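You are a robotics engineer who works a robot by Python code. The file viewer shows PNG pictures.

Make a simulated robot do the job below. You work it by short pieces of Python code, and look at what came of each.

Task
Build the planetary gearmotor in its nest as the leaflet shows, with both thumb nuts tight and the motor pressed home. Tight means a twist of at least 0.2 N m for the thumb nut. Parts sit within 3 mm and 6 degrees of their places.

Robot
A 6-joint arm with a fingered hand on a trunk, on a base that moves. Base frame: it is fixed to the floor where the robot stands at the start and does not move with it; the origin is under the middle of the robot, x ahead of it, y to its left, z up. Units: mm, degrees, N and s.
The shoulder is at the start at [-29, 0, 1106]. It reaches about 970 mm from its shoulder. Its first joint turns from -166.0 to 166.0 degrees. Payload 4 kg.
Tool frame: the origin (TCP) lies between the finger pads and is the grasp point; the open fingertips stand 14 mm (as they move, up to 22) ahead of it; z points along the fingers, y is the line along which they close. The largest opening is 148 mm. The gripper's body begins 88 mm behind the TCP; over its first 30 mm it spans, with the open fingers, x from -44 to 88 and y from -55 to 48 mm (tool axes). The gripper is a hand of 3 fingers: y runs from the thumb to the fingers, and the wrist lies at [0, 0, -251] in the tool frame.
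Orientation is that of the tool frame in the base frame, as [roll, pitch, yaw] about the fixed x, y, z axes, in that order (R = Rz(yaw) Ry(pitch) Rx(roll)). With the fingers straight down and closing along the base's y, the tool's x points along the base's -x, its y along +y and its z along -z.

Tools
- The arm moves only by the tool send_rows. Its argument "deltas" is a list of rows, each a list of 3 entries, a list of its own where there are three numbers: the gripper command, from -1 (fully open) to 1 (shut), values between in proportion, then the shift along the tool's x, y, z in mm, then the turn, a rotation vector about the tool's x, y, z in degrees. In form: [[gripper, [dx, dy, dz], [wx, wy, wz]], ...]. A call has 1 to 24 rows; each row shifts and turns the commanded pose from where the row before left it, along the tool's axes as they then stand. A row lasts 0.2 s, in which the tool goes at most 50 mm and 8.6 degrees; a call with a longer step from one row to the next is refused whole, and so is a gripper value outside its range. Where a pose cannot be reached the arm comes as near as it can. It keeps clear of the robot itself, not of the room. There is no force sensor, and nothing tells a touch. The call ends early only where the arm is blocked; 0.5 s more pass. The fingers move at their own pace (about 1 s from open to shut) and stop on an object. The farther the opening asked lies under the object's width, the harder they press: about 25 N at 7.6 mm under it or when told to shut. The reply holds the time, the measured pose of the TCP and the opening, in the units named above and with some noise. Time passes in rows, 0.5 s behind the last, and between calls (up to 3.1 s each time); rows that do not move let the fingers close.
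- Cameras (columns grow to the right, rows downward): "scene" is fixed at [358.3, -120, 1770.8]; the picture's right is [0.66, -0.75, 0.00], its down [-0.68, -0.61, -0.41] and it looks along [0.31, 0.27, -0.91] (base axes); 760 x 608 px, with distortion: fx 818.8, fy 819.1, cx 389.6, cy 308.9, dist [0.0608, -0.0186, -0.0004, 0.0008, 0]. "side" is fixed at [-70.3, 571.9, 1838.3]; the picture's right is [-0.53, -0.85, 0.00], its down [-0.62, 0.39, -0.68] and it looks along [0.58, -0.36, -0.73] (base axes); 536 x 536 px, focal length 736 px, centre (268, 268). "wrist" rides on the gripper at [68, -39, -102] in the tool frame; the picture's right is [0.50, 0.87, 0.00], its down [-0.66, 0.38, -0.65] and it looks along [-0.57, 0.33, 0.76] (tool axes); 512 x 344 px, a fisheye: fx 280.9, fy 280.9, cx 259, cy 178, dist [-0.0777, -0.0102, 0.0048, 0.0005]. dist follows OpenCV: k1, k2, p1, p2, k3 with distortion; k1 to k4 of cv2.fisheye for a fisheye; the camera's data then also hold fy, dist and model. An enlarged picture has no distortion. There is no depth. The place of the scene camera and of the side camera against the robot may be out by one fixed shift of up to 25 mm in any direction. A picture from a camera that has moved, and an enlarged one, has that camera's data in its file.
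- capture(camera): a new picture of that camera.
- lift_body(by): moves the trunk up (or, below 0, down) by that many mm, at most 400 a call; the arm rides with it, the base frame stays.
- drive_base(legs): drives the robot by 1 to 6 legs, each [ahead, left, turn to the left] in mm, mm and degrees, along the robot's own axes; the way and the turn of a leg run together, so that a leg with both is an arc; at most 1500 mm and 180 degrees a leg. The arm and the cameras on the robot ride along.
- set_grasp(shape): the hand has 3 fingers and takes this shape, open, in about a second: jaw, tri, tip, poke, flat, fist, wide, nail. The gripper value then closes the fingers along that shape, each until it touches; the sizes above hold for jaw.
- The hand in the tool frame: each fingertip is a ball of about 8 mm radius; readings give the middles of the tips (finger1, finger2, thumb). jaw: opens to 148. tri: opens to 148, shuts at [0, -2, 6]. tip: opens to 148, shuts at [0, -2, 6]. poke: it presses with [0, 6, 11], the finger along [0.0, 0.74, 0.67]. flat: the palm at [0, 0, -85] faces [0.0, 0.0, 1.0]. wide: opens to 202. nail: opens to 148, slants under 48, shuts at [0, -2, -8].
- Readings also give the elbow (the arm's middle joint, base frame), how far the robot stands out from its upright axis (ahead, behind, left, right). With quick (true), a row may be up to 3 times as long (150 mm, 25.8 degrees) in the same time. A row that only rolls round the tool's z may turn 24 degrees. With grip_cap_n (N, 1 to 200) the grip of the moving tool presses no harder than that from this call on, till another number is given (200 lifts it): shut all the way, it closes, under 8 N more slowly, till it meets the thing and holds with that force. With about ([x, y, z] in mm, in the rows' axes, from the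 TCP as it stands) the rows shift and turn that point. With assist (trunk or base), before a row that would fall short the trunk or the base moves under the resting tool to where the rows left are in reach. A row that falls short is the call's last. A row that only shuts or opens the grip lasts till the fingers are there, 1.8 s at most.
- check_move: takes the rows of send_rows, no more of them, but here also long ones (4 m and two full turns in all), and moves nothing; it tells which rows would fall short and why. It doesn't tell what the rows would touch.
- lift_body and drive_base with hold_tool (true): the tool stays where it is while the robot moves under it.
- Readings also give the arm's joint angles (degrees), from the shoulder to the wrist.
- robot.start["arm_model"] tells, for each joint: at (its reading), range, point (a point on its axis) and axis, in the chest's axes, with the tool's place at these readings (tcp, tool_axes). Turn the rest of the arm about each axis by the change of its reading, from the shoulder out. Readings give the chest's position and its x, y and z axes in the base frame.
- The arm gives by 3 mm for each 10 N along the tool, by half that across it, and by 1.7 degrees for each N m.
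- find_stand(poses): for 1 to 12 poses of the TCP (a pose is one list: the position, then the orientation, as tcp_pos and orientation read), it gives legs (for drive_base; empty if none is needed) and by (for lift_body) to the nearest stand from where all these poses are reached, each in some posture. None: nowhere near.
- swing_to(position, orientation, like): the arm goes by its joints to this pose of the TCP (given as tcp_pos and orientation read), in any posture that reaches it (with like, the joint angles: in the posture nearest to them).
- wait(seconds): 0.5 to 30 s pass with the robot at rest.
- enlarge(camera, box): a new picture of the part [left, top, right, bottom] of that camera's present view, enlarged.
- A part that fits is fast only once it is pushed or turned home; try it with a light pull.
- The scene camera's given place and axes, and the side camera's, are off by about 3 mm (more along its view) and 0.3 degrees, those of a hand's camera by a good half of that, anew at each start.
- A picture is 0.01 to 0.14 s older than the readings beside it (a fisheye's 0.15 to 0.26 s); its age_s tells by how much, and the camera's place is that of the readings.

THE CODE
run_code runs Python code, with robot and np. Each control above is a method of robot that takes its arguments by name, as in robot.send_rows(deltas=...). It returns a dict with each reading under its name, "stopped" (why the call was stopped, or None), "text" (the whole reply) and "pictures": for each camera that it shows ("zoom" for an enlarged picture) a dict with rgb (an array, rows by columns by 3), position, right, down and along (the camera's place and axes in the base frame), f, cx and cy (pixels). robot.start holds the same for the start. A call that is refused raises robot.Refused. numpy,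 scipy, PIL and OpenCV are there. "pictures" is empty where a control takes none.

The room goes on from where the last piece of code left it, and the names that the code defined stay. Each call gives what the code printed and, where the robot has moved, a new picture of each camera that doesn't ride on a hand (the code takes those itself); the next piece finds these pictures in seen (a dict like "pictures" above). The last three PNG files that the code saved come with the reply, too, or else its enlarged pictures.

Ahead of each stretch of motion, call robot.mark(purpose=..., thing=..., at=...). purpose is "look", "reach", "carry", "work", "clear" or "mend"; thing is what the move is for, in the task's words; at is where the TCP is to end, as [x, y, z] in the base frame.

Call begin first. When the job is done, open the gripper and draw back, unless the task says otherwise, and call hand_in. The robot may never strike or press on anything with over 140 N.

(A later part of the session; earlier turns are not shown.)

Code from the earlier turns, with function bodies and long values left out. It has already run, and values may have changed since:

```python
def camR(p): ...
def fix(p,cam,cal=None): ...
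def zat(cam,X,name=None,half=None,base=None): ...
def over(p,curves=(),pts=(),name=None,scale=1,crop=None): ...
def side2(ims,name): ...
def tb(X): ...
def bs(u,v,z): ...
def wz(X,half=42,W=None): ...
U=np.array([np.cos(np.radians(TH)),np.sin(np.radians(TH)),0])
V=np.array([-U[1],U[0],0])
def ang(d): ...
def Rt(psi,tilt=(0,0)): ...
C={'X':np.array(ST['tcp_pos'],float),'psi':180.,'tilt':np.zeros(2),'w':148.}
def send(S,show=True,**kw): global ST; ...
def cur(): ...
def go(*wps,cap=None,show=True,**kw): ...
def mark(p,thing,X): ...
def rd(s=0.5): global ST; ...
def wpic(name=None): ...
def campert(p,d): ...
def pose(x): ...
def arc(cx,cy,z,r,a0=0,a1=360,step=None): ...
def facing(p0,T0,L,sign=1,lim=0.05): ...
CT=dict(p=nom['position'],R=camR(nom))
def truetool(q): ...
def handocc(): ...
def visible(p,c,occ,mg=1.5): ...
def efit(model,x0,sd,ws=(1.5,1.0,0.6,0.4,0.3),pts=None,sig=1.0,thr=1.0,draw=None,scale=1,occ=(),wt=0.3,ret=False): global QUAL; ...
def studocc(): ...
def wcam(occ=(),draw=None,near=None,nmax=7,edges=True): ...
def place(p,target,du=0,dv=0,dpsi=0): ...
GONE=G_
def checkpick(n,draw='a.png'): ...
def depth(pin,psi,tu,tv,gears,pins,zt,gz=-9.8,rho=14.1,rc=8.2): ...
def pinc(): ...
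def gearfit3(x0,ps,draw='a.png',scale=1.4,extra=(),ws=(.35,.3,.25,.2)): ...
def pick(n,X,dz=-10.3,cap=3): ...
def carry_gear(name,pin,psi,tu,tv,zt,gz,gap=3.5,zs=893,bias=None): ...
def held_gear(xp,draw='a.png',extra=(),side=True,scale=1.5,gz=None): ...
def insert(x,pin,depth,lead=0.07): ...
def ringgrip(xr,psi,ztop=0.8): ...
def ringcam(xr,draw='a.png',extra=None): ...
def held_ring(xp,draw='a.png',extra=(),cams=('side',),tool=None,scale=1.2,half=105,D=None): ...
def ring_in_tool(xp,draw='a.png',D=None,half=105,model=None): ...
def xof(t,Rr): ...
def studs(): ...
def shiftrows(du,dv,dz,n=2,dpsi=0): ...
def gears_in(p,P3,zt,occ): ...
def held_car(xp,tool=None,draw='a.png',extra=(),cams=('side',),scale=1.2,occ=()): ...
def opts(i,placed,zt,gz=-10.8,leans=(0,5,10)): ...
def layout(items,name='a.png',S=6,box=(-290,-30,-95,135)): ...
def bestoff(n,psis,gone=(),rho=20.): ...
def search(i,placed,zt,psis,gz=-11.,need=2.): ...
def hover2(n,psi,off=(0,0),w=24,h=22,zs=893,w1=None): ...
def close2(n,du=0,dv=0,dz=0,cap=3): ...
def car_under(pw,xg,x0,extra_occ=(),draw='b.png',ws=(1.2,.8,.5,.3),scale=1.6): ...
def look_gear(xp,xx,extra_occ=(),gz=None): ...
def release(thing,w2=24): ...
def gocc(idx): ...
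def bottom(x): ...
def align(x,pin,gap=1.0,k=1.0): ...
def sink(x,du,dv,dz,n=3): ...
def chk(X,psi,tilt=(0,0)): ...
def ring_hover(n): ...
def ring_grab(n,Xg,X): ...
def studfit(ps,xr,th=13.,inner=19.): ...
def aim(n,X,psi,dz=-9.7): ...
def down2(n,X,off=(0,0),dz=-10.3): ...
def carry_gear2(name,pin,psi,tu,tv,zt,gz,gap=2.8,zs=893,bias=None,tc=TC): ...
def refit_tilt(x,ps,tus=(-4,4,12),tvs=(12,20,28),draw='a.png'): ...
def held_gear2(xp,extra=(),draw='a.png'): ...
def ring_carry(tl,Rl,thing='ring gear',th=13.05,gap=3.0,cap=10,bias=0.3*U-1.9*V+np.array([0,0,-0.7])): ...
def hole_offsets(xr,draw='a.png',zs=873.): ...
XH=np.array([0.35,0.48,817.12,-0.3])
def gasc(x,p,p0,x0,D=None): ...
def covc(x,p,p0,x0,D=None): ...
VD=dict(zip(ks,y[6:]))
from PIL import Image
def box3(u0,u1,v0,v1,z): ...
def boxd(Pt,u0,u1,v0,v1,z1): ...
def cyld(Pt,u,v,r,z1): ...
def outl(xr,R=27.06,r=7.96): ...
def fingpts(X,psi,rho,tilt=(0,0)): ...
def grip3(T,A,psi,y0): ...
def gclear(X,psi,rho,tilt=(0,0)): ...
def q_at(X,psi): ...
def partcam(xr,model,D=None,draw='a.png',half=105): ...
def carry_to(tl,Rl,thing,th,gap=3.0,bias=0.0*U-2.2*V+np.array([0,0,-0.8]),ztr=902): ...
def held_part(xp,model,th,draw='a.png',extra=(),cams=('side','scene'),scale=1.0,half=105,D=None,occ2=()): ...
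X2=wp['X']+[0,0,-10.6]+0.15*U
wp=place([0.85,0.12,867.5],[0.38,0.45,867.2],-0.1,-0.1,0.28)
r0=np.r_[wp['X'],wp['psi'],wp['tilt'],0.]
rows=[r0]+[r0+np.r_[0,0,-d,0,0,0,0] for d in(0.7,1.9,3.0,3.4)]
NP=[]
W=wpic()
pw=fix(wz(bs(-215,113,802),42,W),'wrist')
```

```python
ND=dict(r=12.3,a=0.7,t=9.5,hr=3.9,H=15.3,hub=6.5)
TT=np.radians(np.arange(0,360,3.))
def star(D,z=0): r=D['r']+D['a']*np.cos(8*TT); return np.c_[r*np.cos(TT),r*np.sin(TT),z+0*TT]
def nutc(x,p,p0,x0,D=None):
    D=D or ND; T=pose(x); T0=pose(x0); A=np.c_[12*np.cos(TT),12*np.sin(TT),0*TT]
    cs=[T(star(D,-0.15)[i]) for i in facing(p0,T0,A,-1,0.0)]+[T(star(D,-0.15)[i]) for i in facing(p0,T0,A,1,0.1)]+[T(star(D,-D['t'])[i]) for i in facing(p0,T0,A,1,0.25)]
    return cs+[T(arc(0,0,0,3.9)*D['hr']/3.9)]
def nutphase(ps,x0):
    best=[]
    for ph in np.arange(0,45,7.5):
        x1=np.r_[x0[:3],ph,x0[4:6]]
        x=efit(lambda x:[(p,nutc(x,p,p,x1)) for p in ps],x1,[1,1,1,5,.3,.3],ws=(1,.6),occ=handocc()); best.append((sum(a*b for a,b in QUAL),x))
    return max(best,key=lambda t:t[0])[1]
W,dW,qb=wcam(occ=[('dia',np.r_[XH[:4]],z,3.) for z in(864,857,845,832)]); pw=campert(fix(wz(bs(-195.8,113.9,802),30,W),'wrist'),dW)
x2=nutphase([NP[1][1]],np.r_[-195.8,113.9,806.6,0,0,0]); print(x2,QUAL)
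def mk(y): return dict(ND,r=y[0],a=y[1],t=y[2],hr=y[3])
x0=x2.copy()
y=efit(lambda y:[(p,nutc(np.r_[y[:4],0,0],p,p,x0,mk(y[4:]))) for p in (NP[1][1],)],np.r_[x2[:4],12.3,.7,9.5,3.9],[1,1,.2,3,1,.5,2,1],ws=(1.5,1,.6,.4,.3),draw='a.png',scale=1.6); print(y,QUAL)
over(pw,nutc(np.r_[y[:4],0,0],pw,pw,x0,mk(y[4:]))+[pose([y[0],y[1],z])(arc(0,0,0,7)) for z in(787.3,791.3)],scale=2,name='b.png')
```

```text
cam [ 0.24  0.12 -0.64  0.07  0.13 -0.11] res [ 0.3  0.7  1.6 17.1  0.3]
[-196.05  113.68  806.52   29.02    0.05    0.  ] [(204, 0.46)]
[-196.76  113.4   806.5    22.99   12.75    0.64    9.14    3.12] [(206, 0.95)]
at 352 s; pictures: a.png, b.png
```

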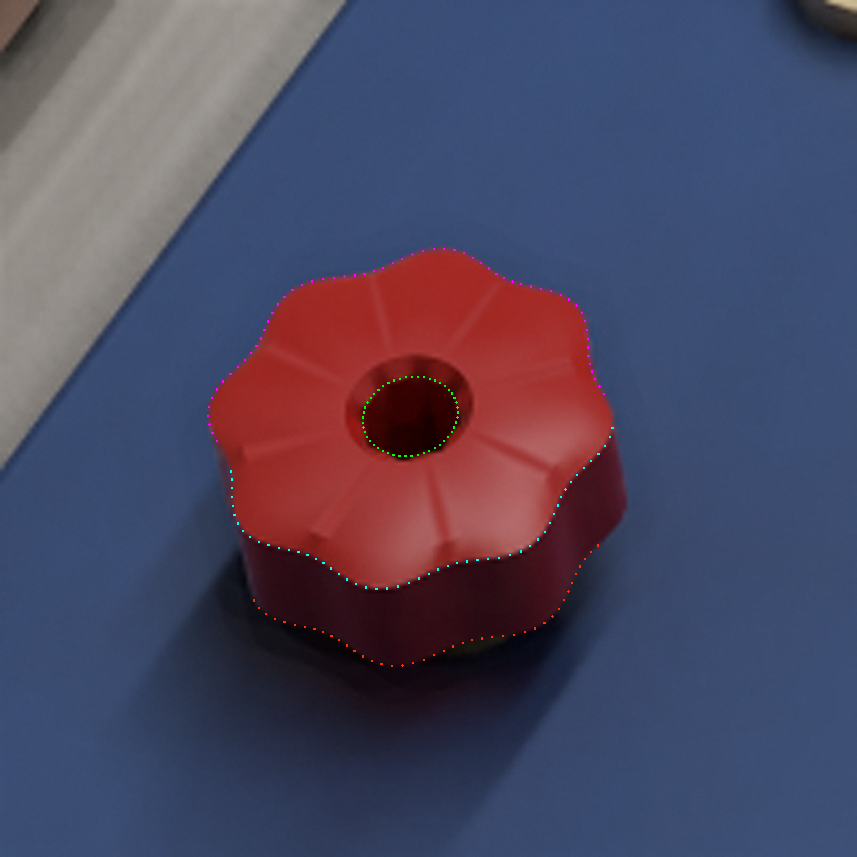

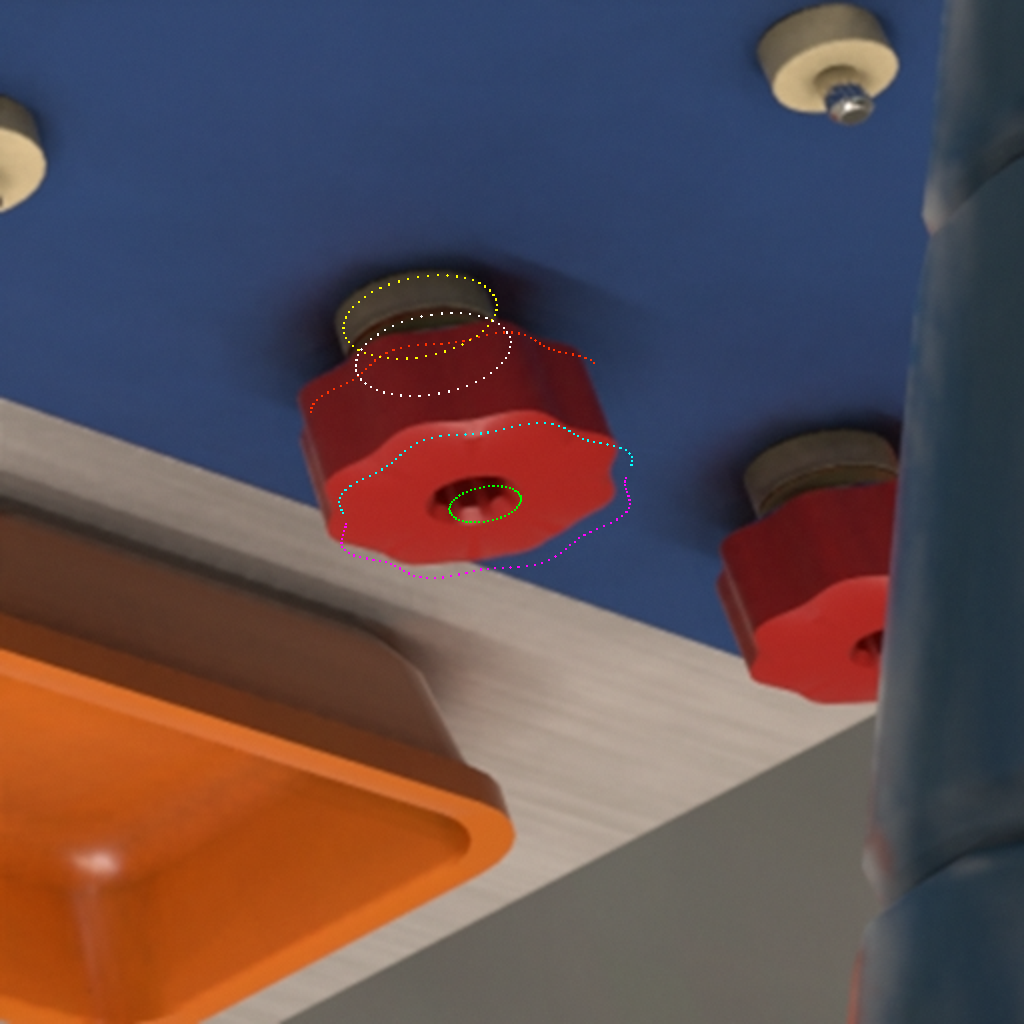

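```python
ND=dict(r=12.75,a=0.64,t=9.14,hr=4.0,dome=1.2)
def nutc(x,p,p0,x0,D=None):
    D=D or ND; T=pose(x); T0=pose(x0); A=np.c_[12*np.cos(TT),12*np.sin(TT),0*TT]
    cs=[T(star(D,0)[i]) for i in facing(p0,T0,A,-1,0.0)]+[T(star(D,0)[i]) for i in facing(p0,T0,A,1,0.1)]+[T(star(D,-D['t'])[i]) for i in facing(p0,T0,A,1,0.25)]
    return cs+[T(arc(0,0,0,4.)*D['hr']/4.+[0,0,D['dome']])]
def mk(y): return dict(ND,r=y[0],a=y[1],t=y[2],hr=y[3],dome=y[4])
x0=np.r_[-195.8,113.7,805.3,22.8,0,0]
y=efit(lambda y:[(p,nutc(np.r_[y[:4],0,0],p,p,x0,mk(y[4:]))) for p in (NP[1][1],pw)],np.r_[x0[:4],12.75,.64,9.14,4.,1.2],[1,1,1,3,1,.5,2,.3,.5],ws=(1.2,.8,.5,.4,.3),draw='a.png',scale=1.6); print(y,QUAL)
ND=mk(y[4:]); N2=np.r_[y[:4],0,0]
x0=np.r_[-250.3,113.4,y[2],22.8,0,0]
N1=efit(lambda x:[(p,nutc(x,p,p,x0)) for p in (NP[0][1],)],x0,[1,1,.01,3,.01,.01],ws=(1.2,.8,.5,.4,.3)); print(N1,QUAL)
im=over(pw,[pose([y[0],y[1],z])(arc(0,0,0,7.5,-100,60)) for z in(787.3,791.3)],scale=4,crop=(140,110,320,230)); im=Image.fromarray(np.clip((np.array(im)/255.)**0.6*255,0,255).astype('uint8')); im.save('b.png')
```

```text
[-196.04  114.02  804.98   22.76   12.77    0.63    9.04    4.16    1.07] [(206, 0.97), (214, 0.79)]
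[-250.63  113.44  804.98   22.48   -0.      0.  ] [(204, 0.96)]
at 352 s; pictures: a.png, b.png
```

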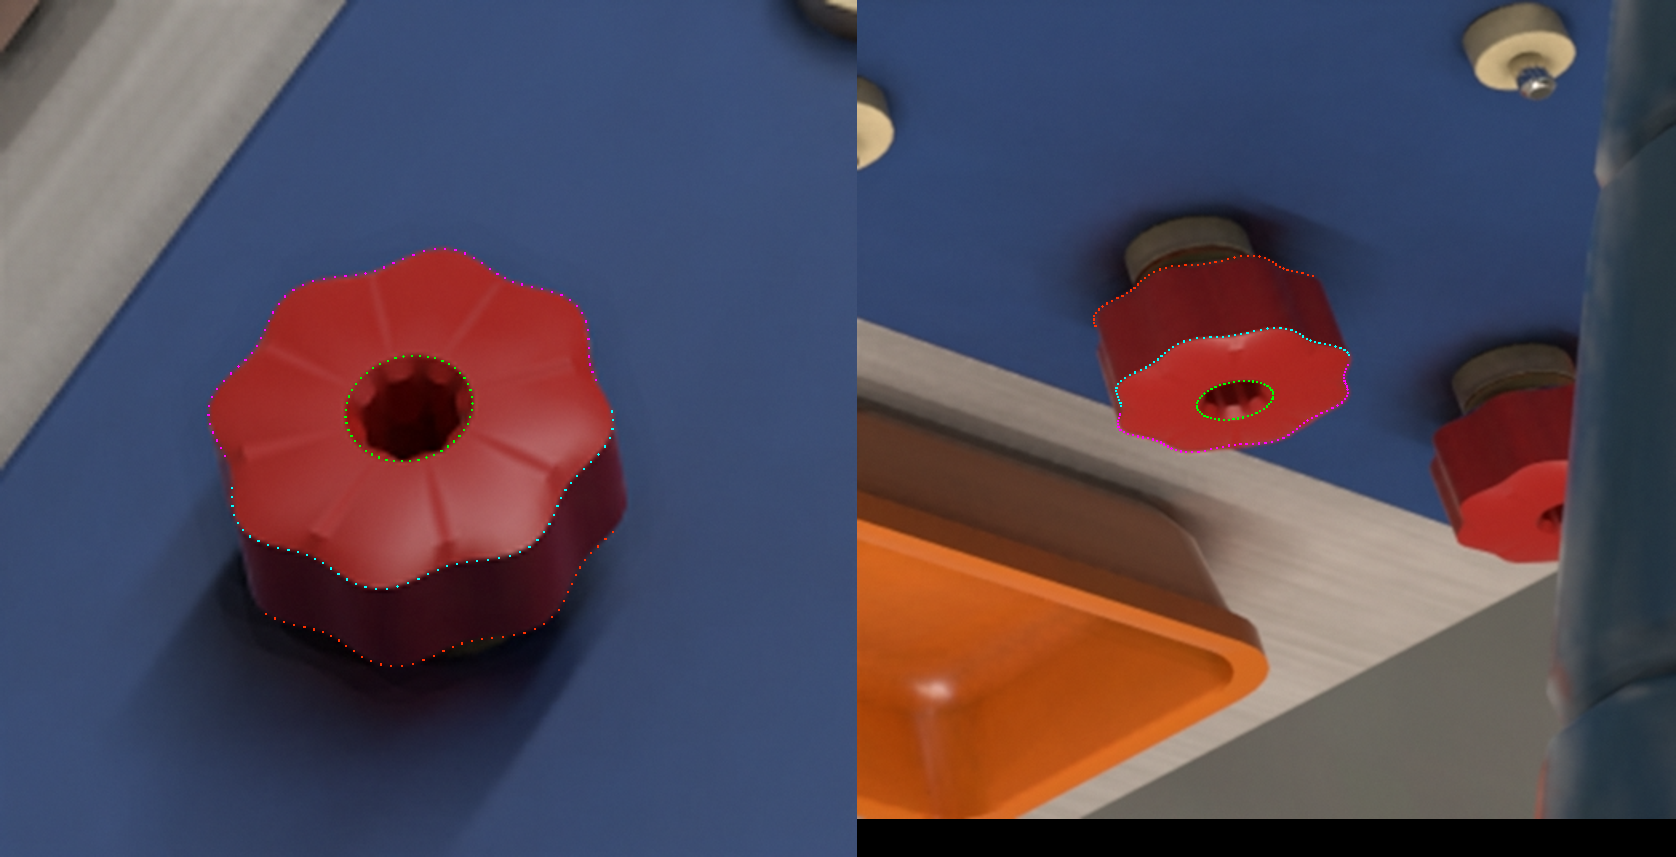

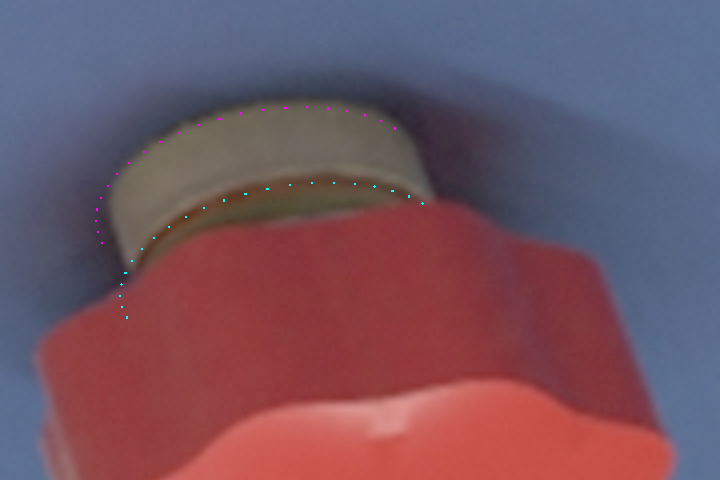

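```python
mark('clear','cover',np.r_[C['X'][:2],902])
s=cur(); r1=s.copy(); r1[:3]+=-0.35*U-0.6*V+[0,0,-0.3]; r2=r1.copy(); r2[6]=67
send([r1,r1,r2],show=False)
XN=bs(N2[0],N2[1],N2[2]+2.0)
mark('reach','thumb nut',XN)
Xh=XN+1.0*U+0.8*V
go({'z':903,'v':18,'r':14},{'X':np.r_[Xh[:2],890],'psi':225,'tilt':np.array([0,0.]),'w':34,'v':45,'r':50},{'X':Xh+[0,0,22],'v':20},show=False); rd(0.5)
GONE.add('cover') if hasattr(GONE,'add') else GONE.append('cover')
ps=[fix(zat(c,bs(0,0,858),half=h),c) for c,h in(('side',34),('scene',45))]
x0=np.r_[XH[0],XH[1],864,XH[3],0,0]
XCV=efit(lambda x:[(p,covc(x,p,p,x0)) for p in ps],x0,[1,1,1,2,2,2],ws=(1.5,1,.6,.4,.3),occ=studocc()+handocc(),draw='b.png',scale=1.4); print('cover',XCV,QUAL); PCV=ps
X,R=partcam(N2,nutc,half=60)
tl,Rl=ring_in_tool(N2,draw='c.png',model=nutc,half=60)
```

```text
t=356.5 tb=[-194.42  115.1   827.4 ] psi=224.9 err(uvz)=[ 0.62  0.28 -1.58] rot=[ 0.21  0.21 -0.12] w=34.4 q6=-121.7 tips=[[21.8, 12.2, 5.8], [-22.1, 12.7, 6.2], [0.1, -25.1, 6.2]]
cover [ -0.24   0.87 864.01  -0.33  -0.56  -0.09] [(324, 0.55), (317, 0.71)]
cam [ 0.27 -0.08 -1.65  0.   -0.   -0.04] [(198, 0.96)]
true TCP [-193.71  114.62  826.5 ] minus command [ 1.33 -0.21 -2.48] rot [ 0.04  0.03 -0.22]
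wrist-only [-196.2   113.75  806.75   22.85    0.01   -0.2 ] [(198, 0.97)] in tool [-1.14  2.04 21.4 ]
at 357 s; pictures: scene, side, b.png, a.png, c.png
```

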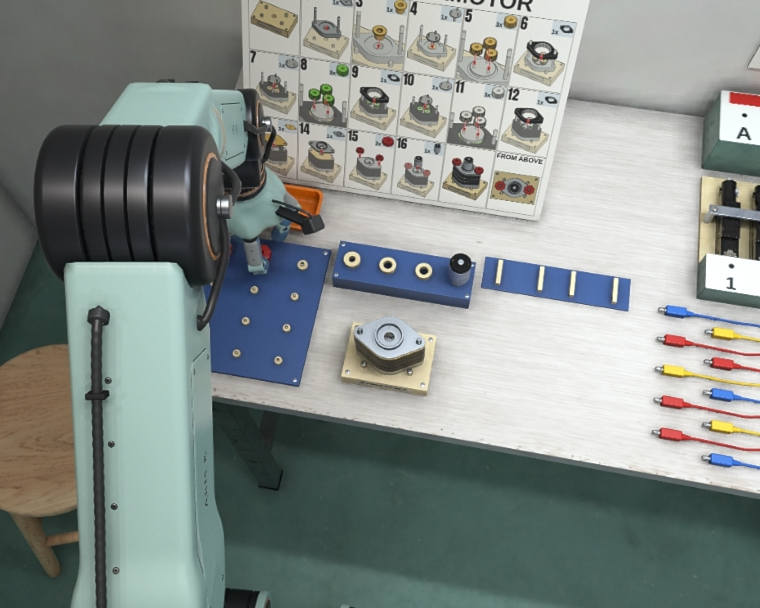

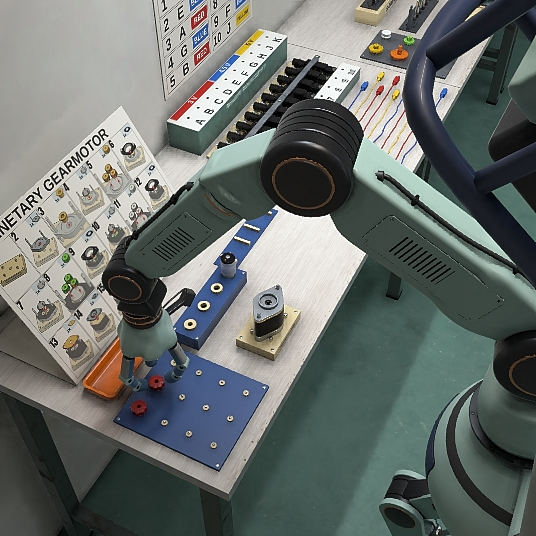

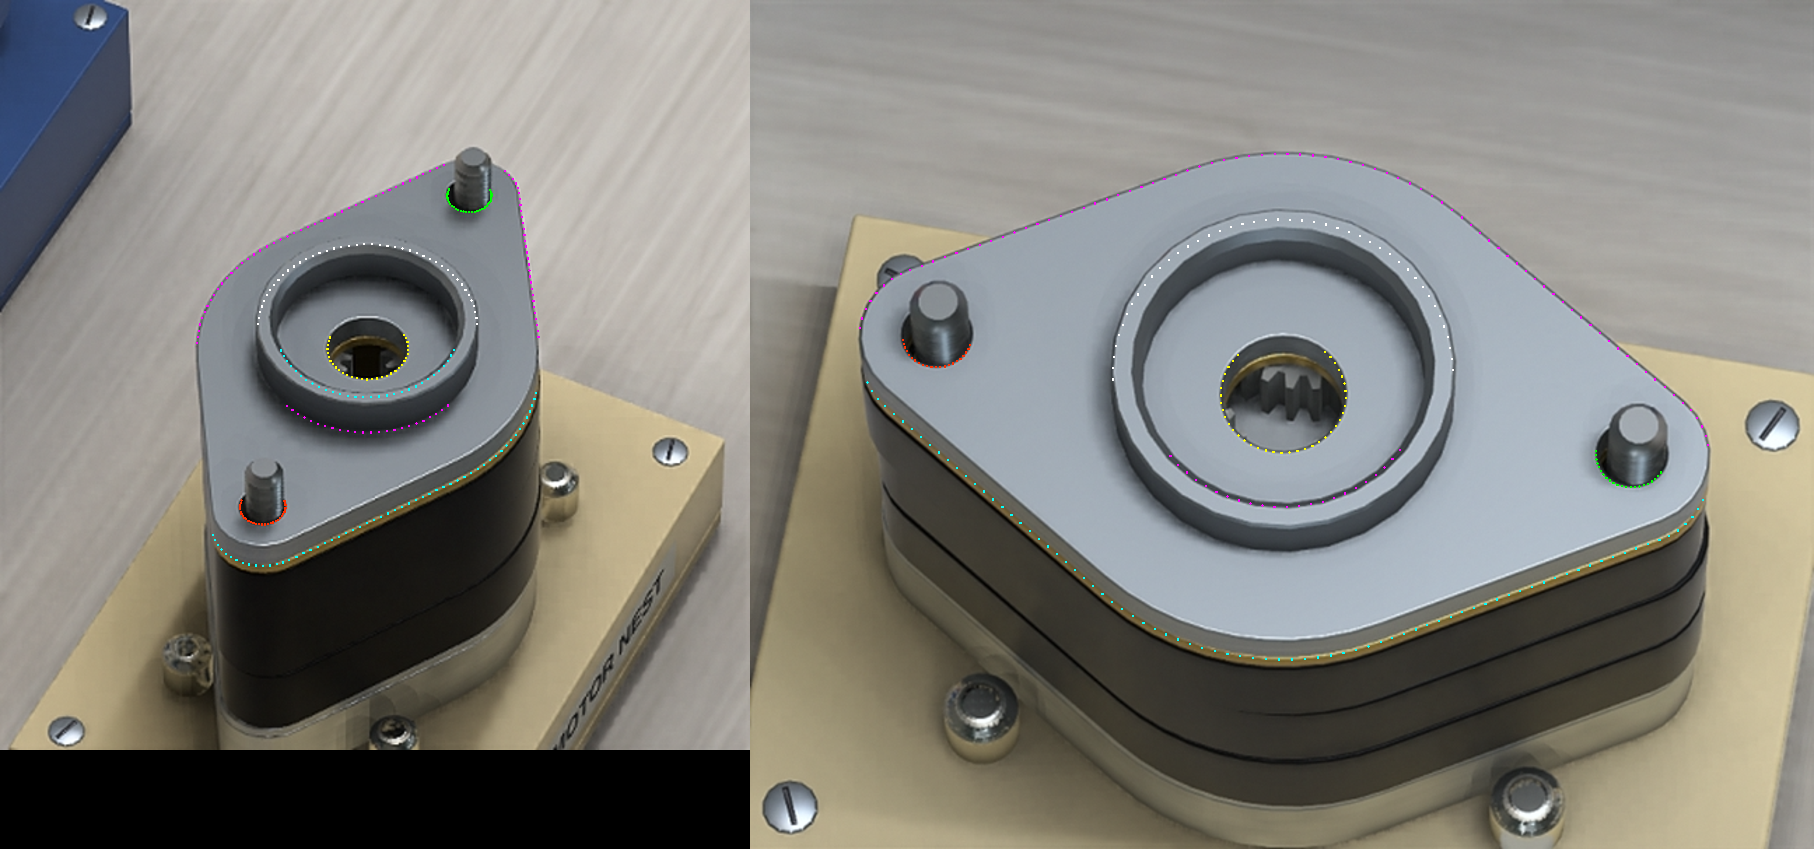

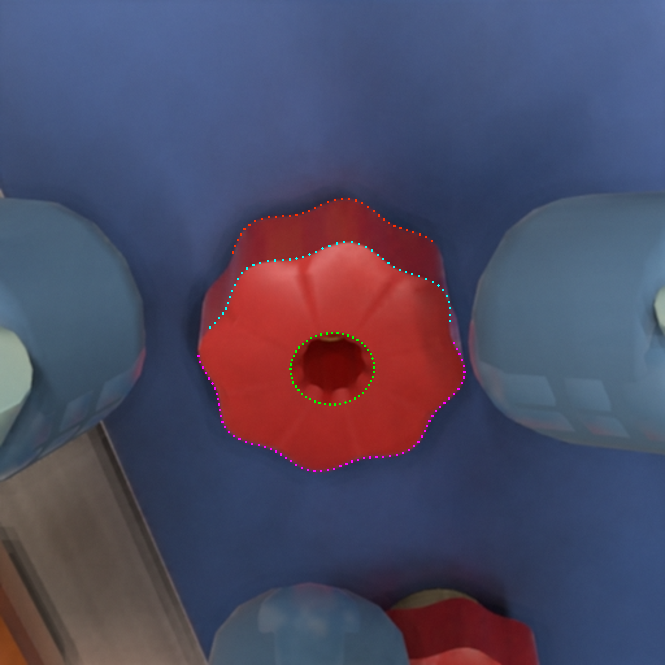

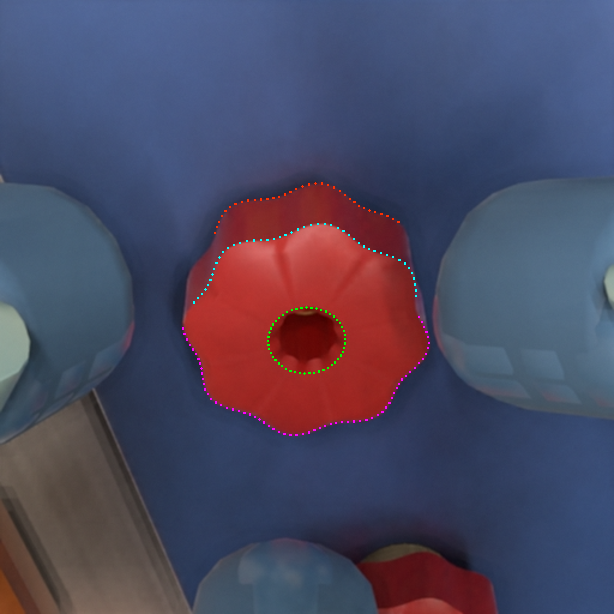

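```python
Xt=C['X']+Rt(C['psi'])@np.array([-0.1,2.6,0])+[0,0,-20.2]
go({'X':Xt+[0,0,12],'v':8,'r':3},{'X':Xt+[0,0,3],'v':7,'r':1},{'X':Xt,'v':3,'w':30},show=False); rd(0.5)
tl,Rl=ring_in_tool(N2,draw='c.png',model=nutc,half=60)
# boss height from the two fixed views
x0=XCV.copy()
y=efit(lambda y:[(p,covc(np.r_[y[:4],0,0],p,p,x0,dict(VD,bo=y[4],bi=y[5],bh=y[6],cr=y[7]))) for p in PCV],np.r_[x0[:4],17.2,14.5,6.2,6.4],[1,1,1,1,.5,.5,1,.5],ws=(.8,.5,.3),occ=studocc(),draw='b.png',scale=1.4); print(y,QUAL)
```

```text
t=358.7 tb=[-195.91  114.96  808.1 ] psi=224.9 err(uvz)=[ 1.04  1.9  -0.68] rot=[ 0.21  0.21 -0.12] w=30.4 q6=-121.3 tips=[[20.3, 10.9, 6.2], [-20.4, 10.6, 6.2], [-0.1, -23.0, 5.3]]
wrist-only [-197.56  113.99  806.18   23.01   -0.08   -0.11] [(200, 0.95)] in tool [ 0.32 -0.2   1.62]
[ -0.25   0.94 864.04  -0.33  17.18  15.23   7.31   6.44] [(324, 0.76), (316, 0.77)]
at 359 s; pictures: scene, side, c.png, b.png
```

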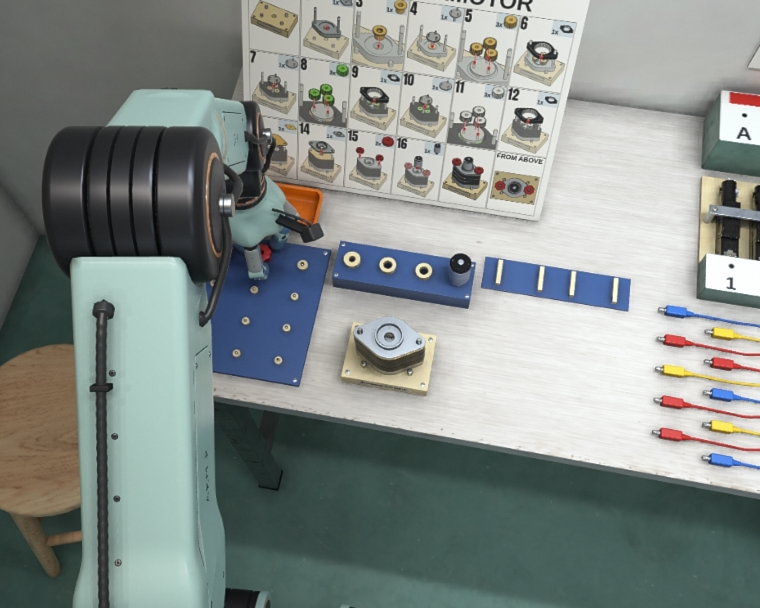

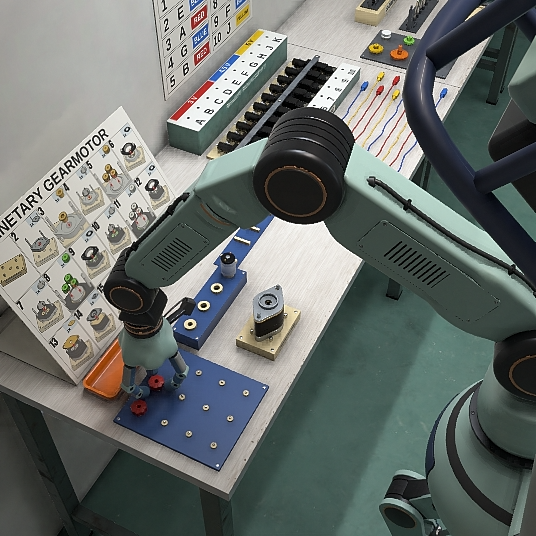

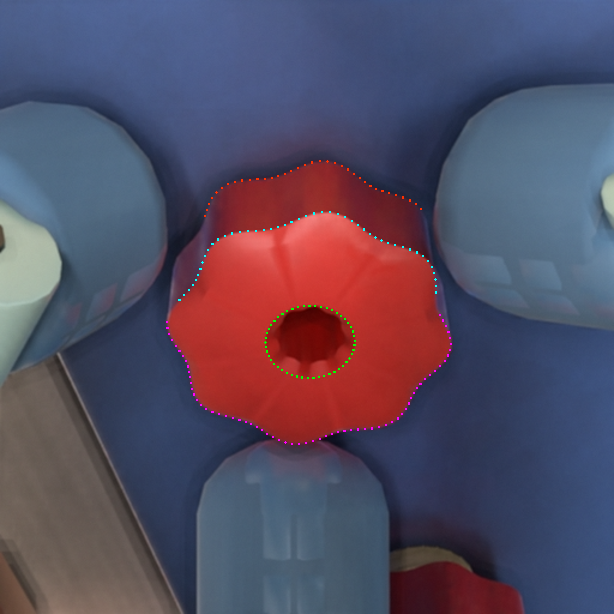

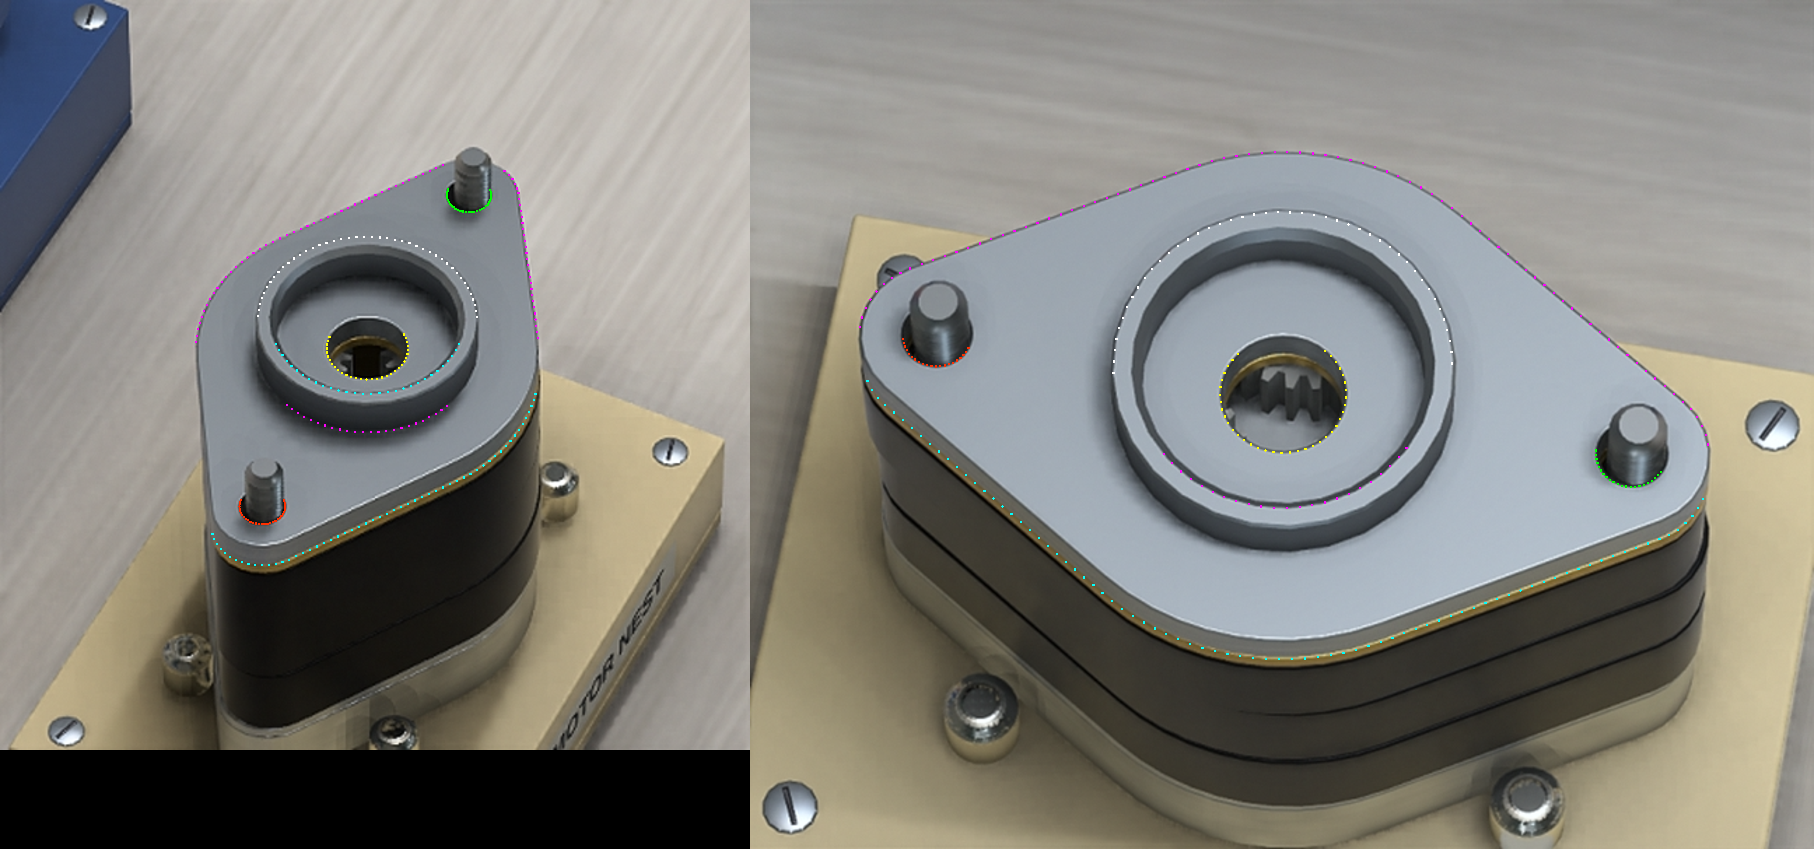

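```python
VD.update(bo=17.18,bi=15.23,bh=7.31,cr=6.44); XCV=np.r_[y[:4],0,0]
s=cur(); s[:3]+=Rt(C['psi'])@np.array([0.9,0.7,0]); s2=s.copy(); s2[6]=0
send([s,s2],grip_cap_n=6)
tl,Rl=ring_in_tool(N2,draw='c.png',model=nutc,half=60); print(xof(C['X']+Rt(C['psi'],C['tilt'])@tl,Rt(C['psi'],C['tilt'])@Rl))
for rows in ([[1,[0,0,0.07],[0,0,23.]]],):
    print(robot.check_move(deltas=rows)['text'][:300])
```

```text
t=359.8 tb=[-196.    113.84  808.5 ] psi=224.9 err(uvz)=[ 0.81  1.92 -0.28] rot=[ 0.21  0.21 -0.12] w=22.6 q6=-121.3 tips=[[16.8, 9.2, 5.5], [-15.5, 8.9, 5.7], [-0.7, -17.3, 5.7]]
wrist-only [-195.17  113.88  807.05   23.41   -0.22   -1.34] [(147, 0.91)] in tool [-0.41 -0.52  2.07]
[-196.74  112.58  806.71   23.68   -0.31   -1.33]
every row is in reach
fingertips at the last pose, as now bent (base frame): [[628.0, 349.0, 803.0], [648.0, 375.0, 803.0], [660.0, 346.0, 803.0]]
at 360 s; pictures: scene, side, c.png
```

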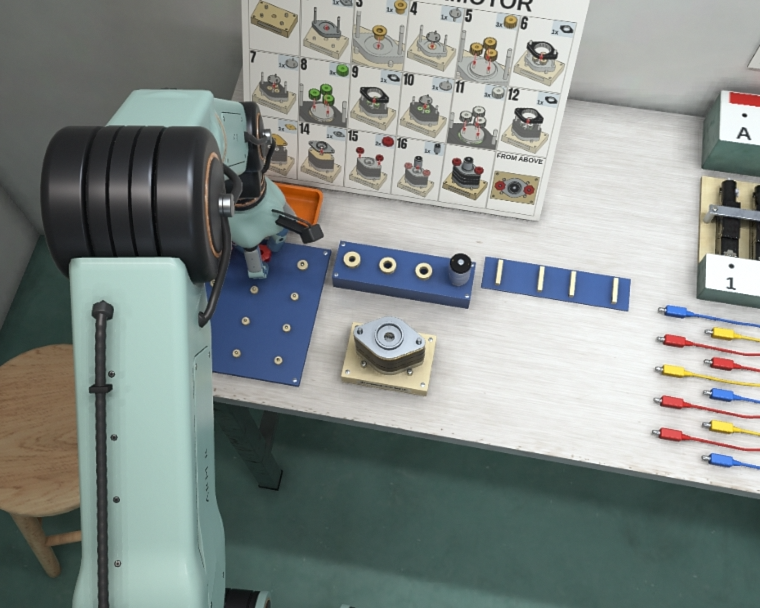

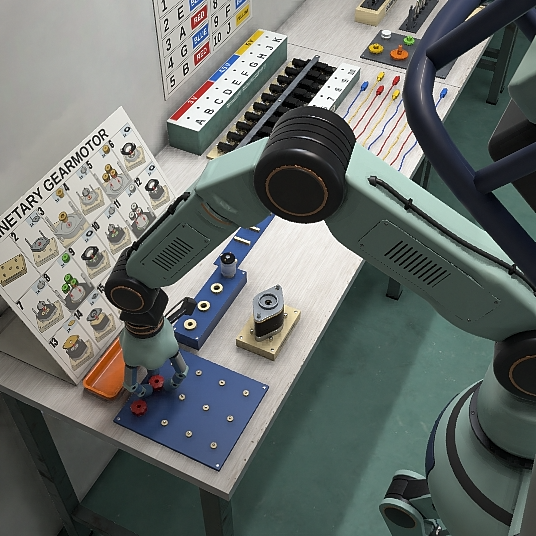

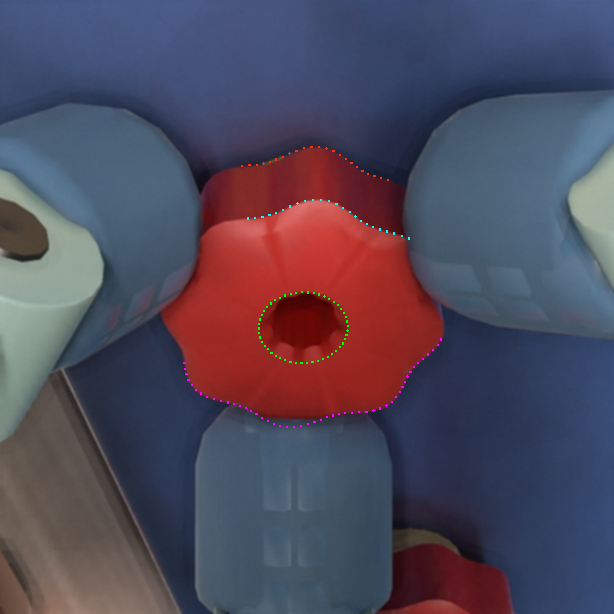

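```python
STUD={'R':np.array([36.42,0.26]),'L':np.array([-35.71,0.69])}
def nut_occ(): return handocc()
def held_nut(xp,draw='a.png',cams=('side',),scale=1.2,wrist=True,extra=None,search=False):
    W,dW,qb=wcam(occ=[('dia',np.r_[XH[:4]],z,3.) for z in(864,857,845,832)]+[('disc',bs(*xp[:3]),14.,3)]+[('disc',bs(*n[:3]),14.,3) for n in NUTS]); X,R=truetool(qb); x0=np.r_[xp,np.zeros(6-len(xp))].astype(float)
    P0=fix(W,'wrist'); pw0=fix(wz(bs(*x0[:3])-[0,0,3],60,W),'wrist'); O=handocc()
    # wrist alone (hand frame)
    x1=x0.copy(); x1[:3]=tb(bs(*x0[:3])-dW[:3]); cands=[]
    for ph in (np.arange(0,45,9.) if search else [0]):
        xs=x1.copy(); xs[3]+=ph
        xw=efit(lambda x:[(pw0,nutc(x,pw0,pw0,xs))],xs,[2,2,2,6,3,3],ws=(2.5,1.8,1.2,.8,.5,.3),occ=O); cands.append((QUAL[0][1],xw))
    q,xw=max(cands,key=lambda t:t[0]); Rw=camR(P0).T@CT['R']; Xw=P0['position']-Rw@CT['p']; T=pose(xw); Rr=(T(np.eye(3))-T(np.zeros(3))).T
    tl=Rw.T@(bs(*xw[:3])-Xw); Rl=Rw.T@Rr; x0=xof(X+R@tl,R@Rl); x0[3]=ang((R@Rl)[:,0])%45
    print('wrist: in tool',tl,'phase in hand %.1f'%((x0[3]-C['psi'])%45),'q',q,'->',x0)
    pw=campert(pw0,dW); ps=[pw]+[fix(zat(c,bs(*x0[:3])-[0,0,8],half=20 if c=='side' else 28),c) for c in cams]
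    x=efit(lambda x:[(p,nutc(x,p,p,x0)) for p in ps],x0,[2,2,2,3,2,2],ws=(1.5,1.,.6,.4,.3),occ=O); print('nut',x,QUAL,'hub bottom',tb(pose(x)([0,0,-14.])))
    ex=studs() if extra is None else extra
    side2([over(p,[c[v] for c in nutc(x,p,p,x0) for v in[visible(p,c,O,-1)] if v.any()]+list(ex),scale=scale) for p in ps],draw)
    return x,tl,ps
NUTS=[]
psi=238.; bias=np.array([0.4,-1.7,-0.8]); Rn=Rt(psi)
tg=bs(STUD['R'][0]-bias[0],STUD['R'][1]-bias[1],873.2+3+14-bias[2])-Rn@tl
mark('carry','thumb nut',tg-[0,0,4])
go({'dz':12,'v':7,'r':3},{'z':900,'v':34,'r':55},{'X':np.r_[tg[:2],906],'psi':psi,'v':42,'r':7},{'X':tg,'v':6},show=False,cap=7); rd(0.6)
xn,tl,ps=held_nut(np.r_[STUD['R'],890.2,23.6+13,0,0])
```

```text
t=363.4 tb=[ 35.02   2.45 892.7 ] psi=237.9 err(uvz)=[-1.08  1.15 -0.37] rot=[-0.08  0.05 -0.12] w=23.1 q6=-167.4 tips=[[16.8, 9.2, 5.5], [-16.3, 9.8, 4.6], [-0.7, -17.3, 5.7]]
cam [-0.32 -1.81 -0.22 -0.04  0.09 -0.17] res [0.2 0.3 0.3]
true TCP [ 36.7    1.02 892.98] minus command [ 0.61 -0.29 -0.09] rot [-0.26 -0.07 -0.34]
wrist: in tool [-0.89 -0.01  1.94] phase in hand 24.2 q 0.9 -> [ 35.96   1.49 891.03  37.18   0.33  -1.02]
nut [ 36.02   1.52 891.11  37.47   0.02  -0.67] [(150, 0.88), (125, 0.83)] hub bottom [ 36.19   1.52 877.11]
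at 363 s; pictures: scene, side, a.png
```

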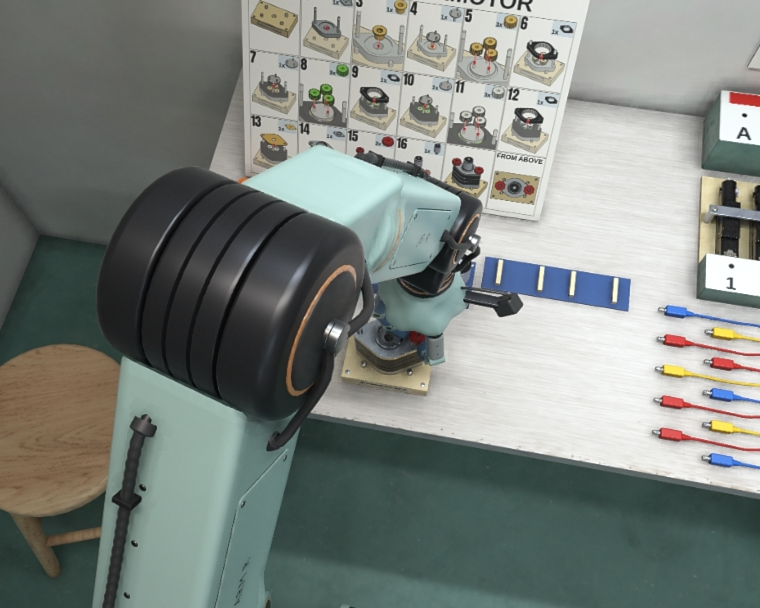

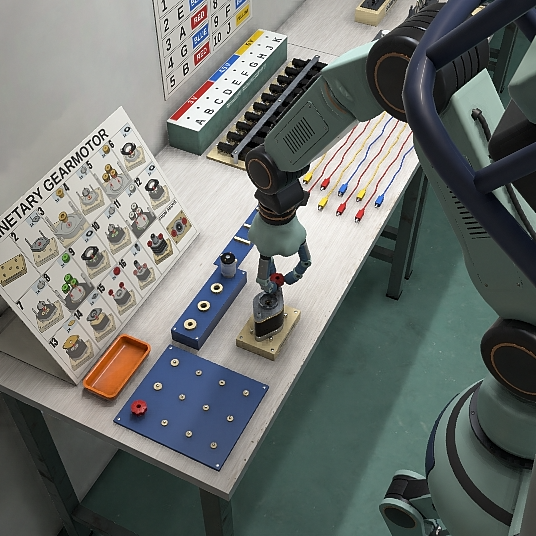

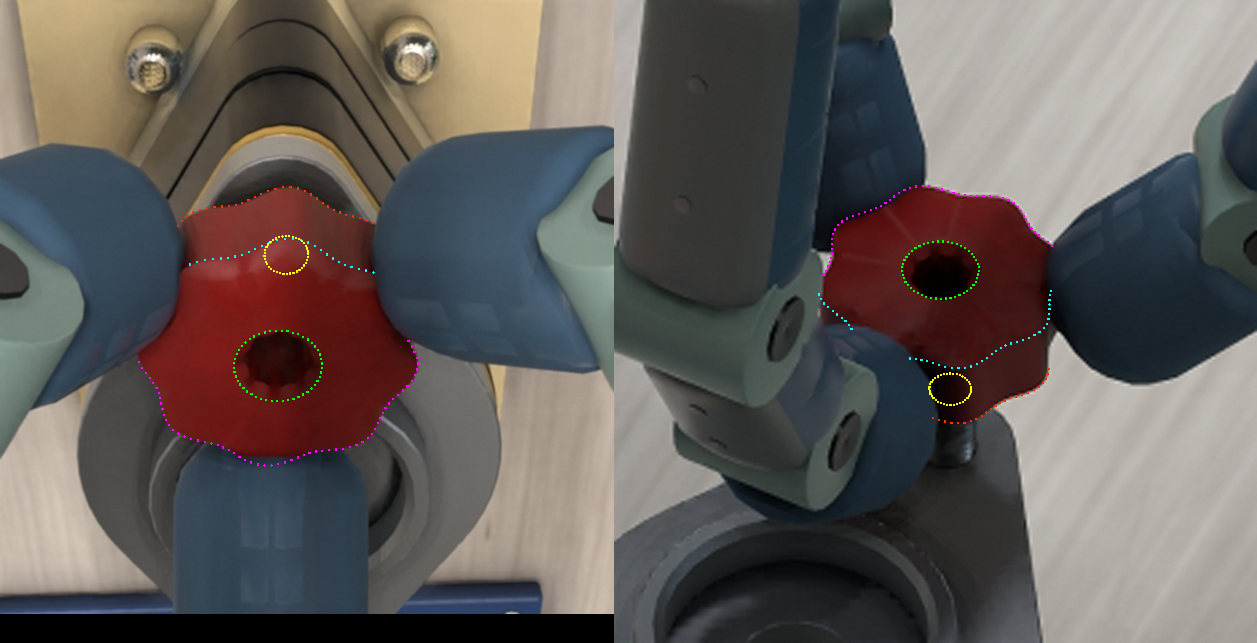

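```python
send(shiftrows(0.2,-1.0,-3.0,n=2),show=False); rd(0.5)
xn,tl,ps=held_nut(np.r_[STUD['R'],887.7,37.4,0,-0.7])
```

```text
t=364.8 tb=[ 35.72   1.09 890.8 ] psi=237.9 err(uvz)=[-0.58  0.79  0.73] rot=[-0.17  0.11 -0.12] w=23.1 q6=-167.5 tips=[[17.0, 9.4, 6.4], [-15.9, 9.0, 5.8], [-0.7, -17.3, 5.7]]
cam [-0.6  -2.69 -0.46 -0.08  0.15 -0.14] res [0.1 0.1]
true TCP [ 36.76   0.9  889.16] minus command [ 0.46  0.59 -0.91] rot [-0.42 -0.05 -0.32]
wrist: in tool [-1.11 -0.13  2.15] phase in hand 23.0 q 0.91 -> [ 35.89   1.58 887.01  35.96   0.07  -1.74]
nut [ 35.98   1.51 887.12  36.21   0.35  -1.94] [(144, 0.88), (112, 0.55)] hub bottom [ 36.45   1.6  873.13]
at 365 s; pictures: scene, side, a.png
```

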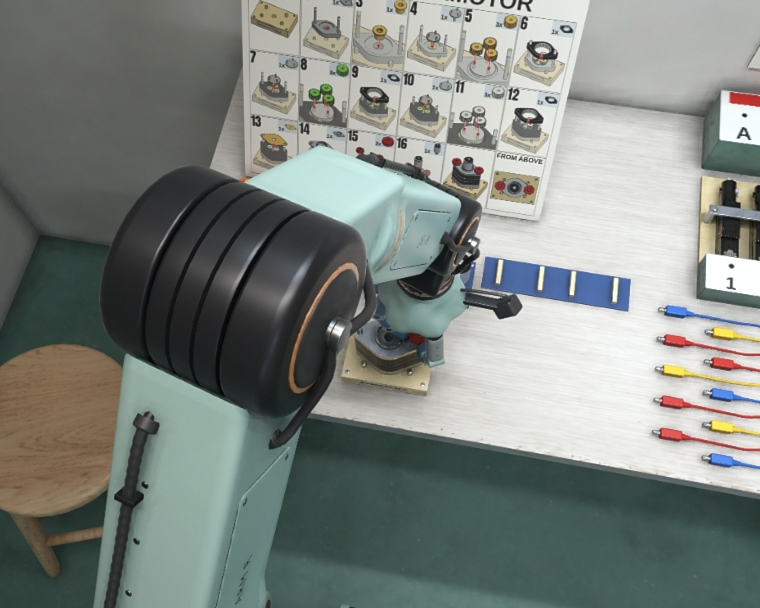

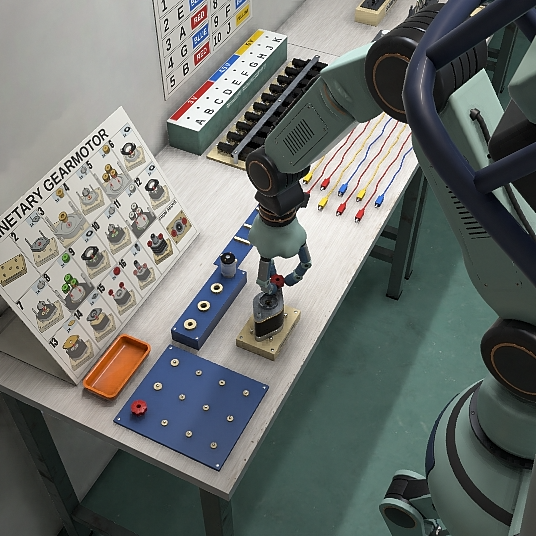

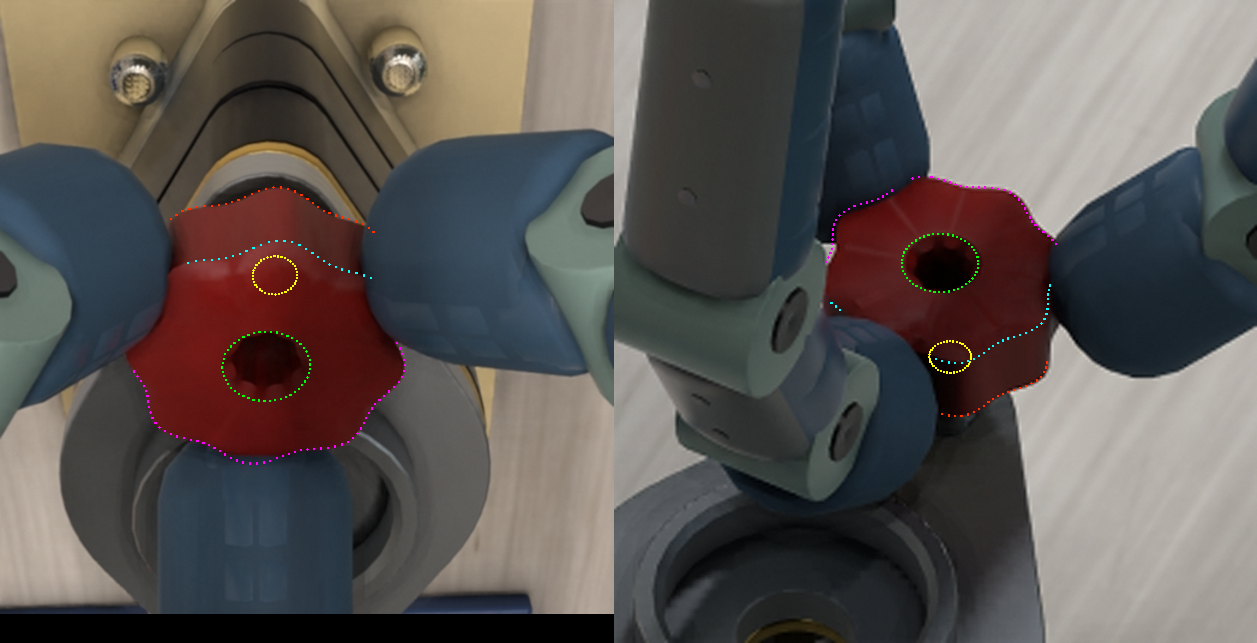

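```python
x0=xn.copy(); pf=[fix(zat('side',bs(*x0[:3])-[0,0,8],half=16),'side'),fix(zat('scene',bs(*x0[:3])-[0,0,8],half=24),'scene')]; O=handocc()
xf=efit(lambda x:[(p,nutc(x,p,p,x0)) for p in pf],x0,[2,2,1,3,1,1],ws=(1.,.6,.4,.3),occ=O); print(xf,QUAL,tb(pose(xf)([0,0,-14.])))
side2([over(p,[c[v] for c in nutc(xf,p,p,x0) for v in[visible(p,c,O,-1)] if v.any()]+studs()+[pose(XCV)(arc(36,0,0,3.5))],scale=1.4) for p in pf],'a.png')
W=wpic('b.png')
```

```text
[ 36.43   1.37 886.8   36.44   0.55  -0.89] [(110, 0.95), (3, 1.0)] [ 36.64   1.51 872.8 ]
at 365 s; pictures: a.png, b.png
```

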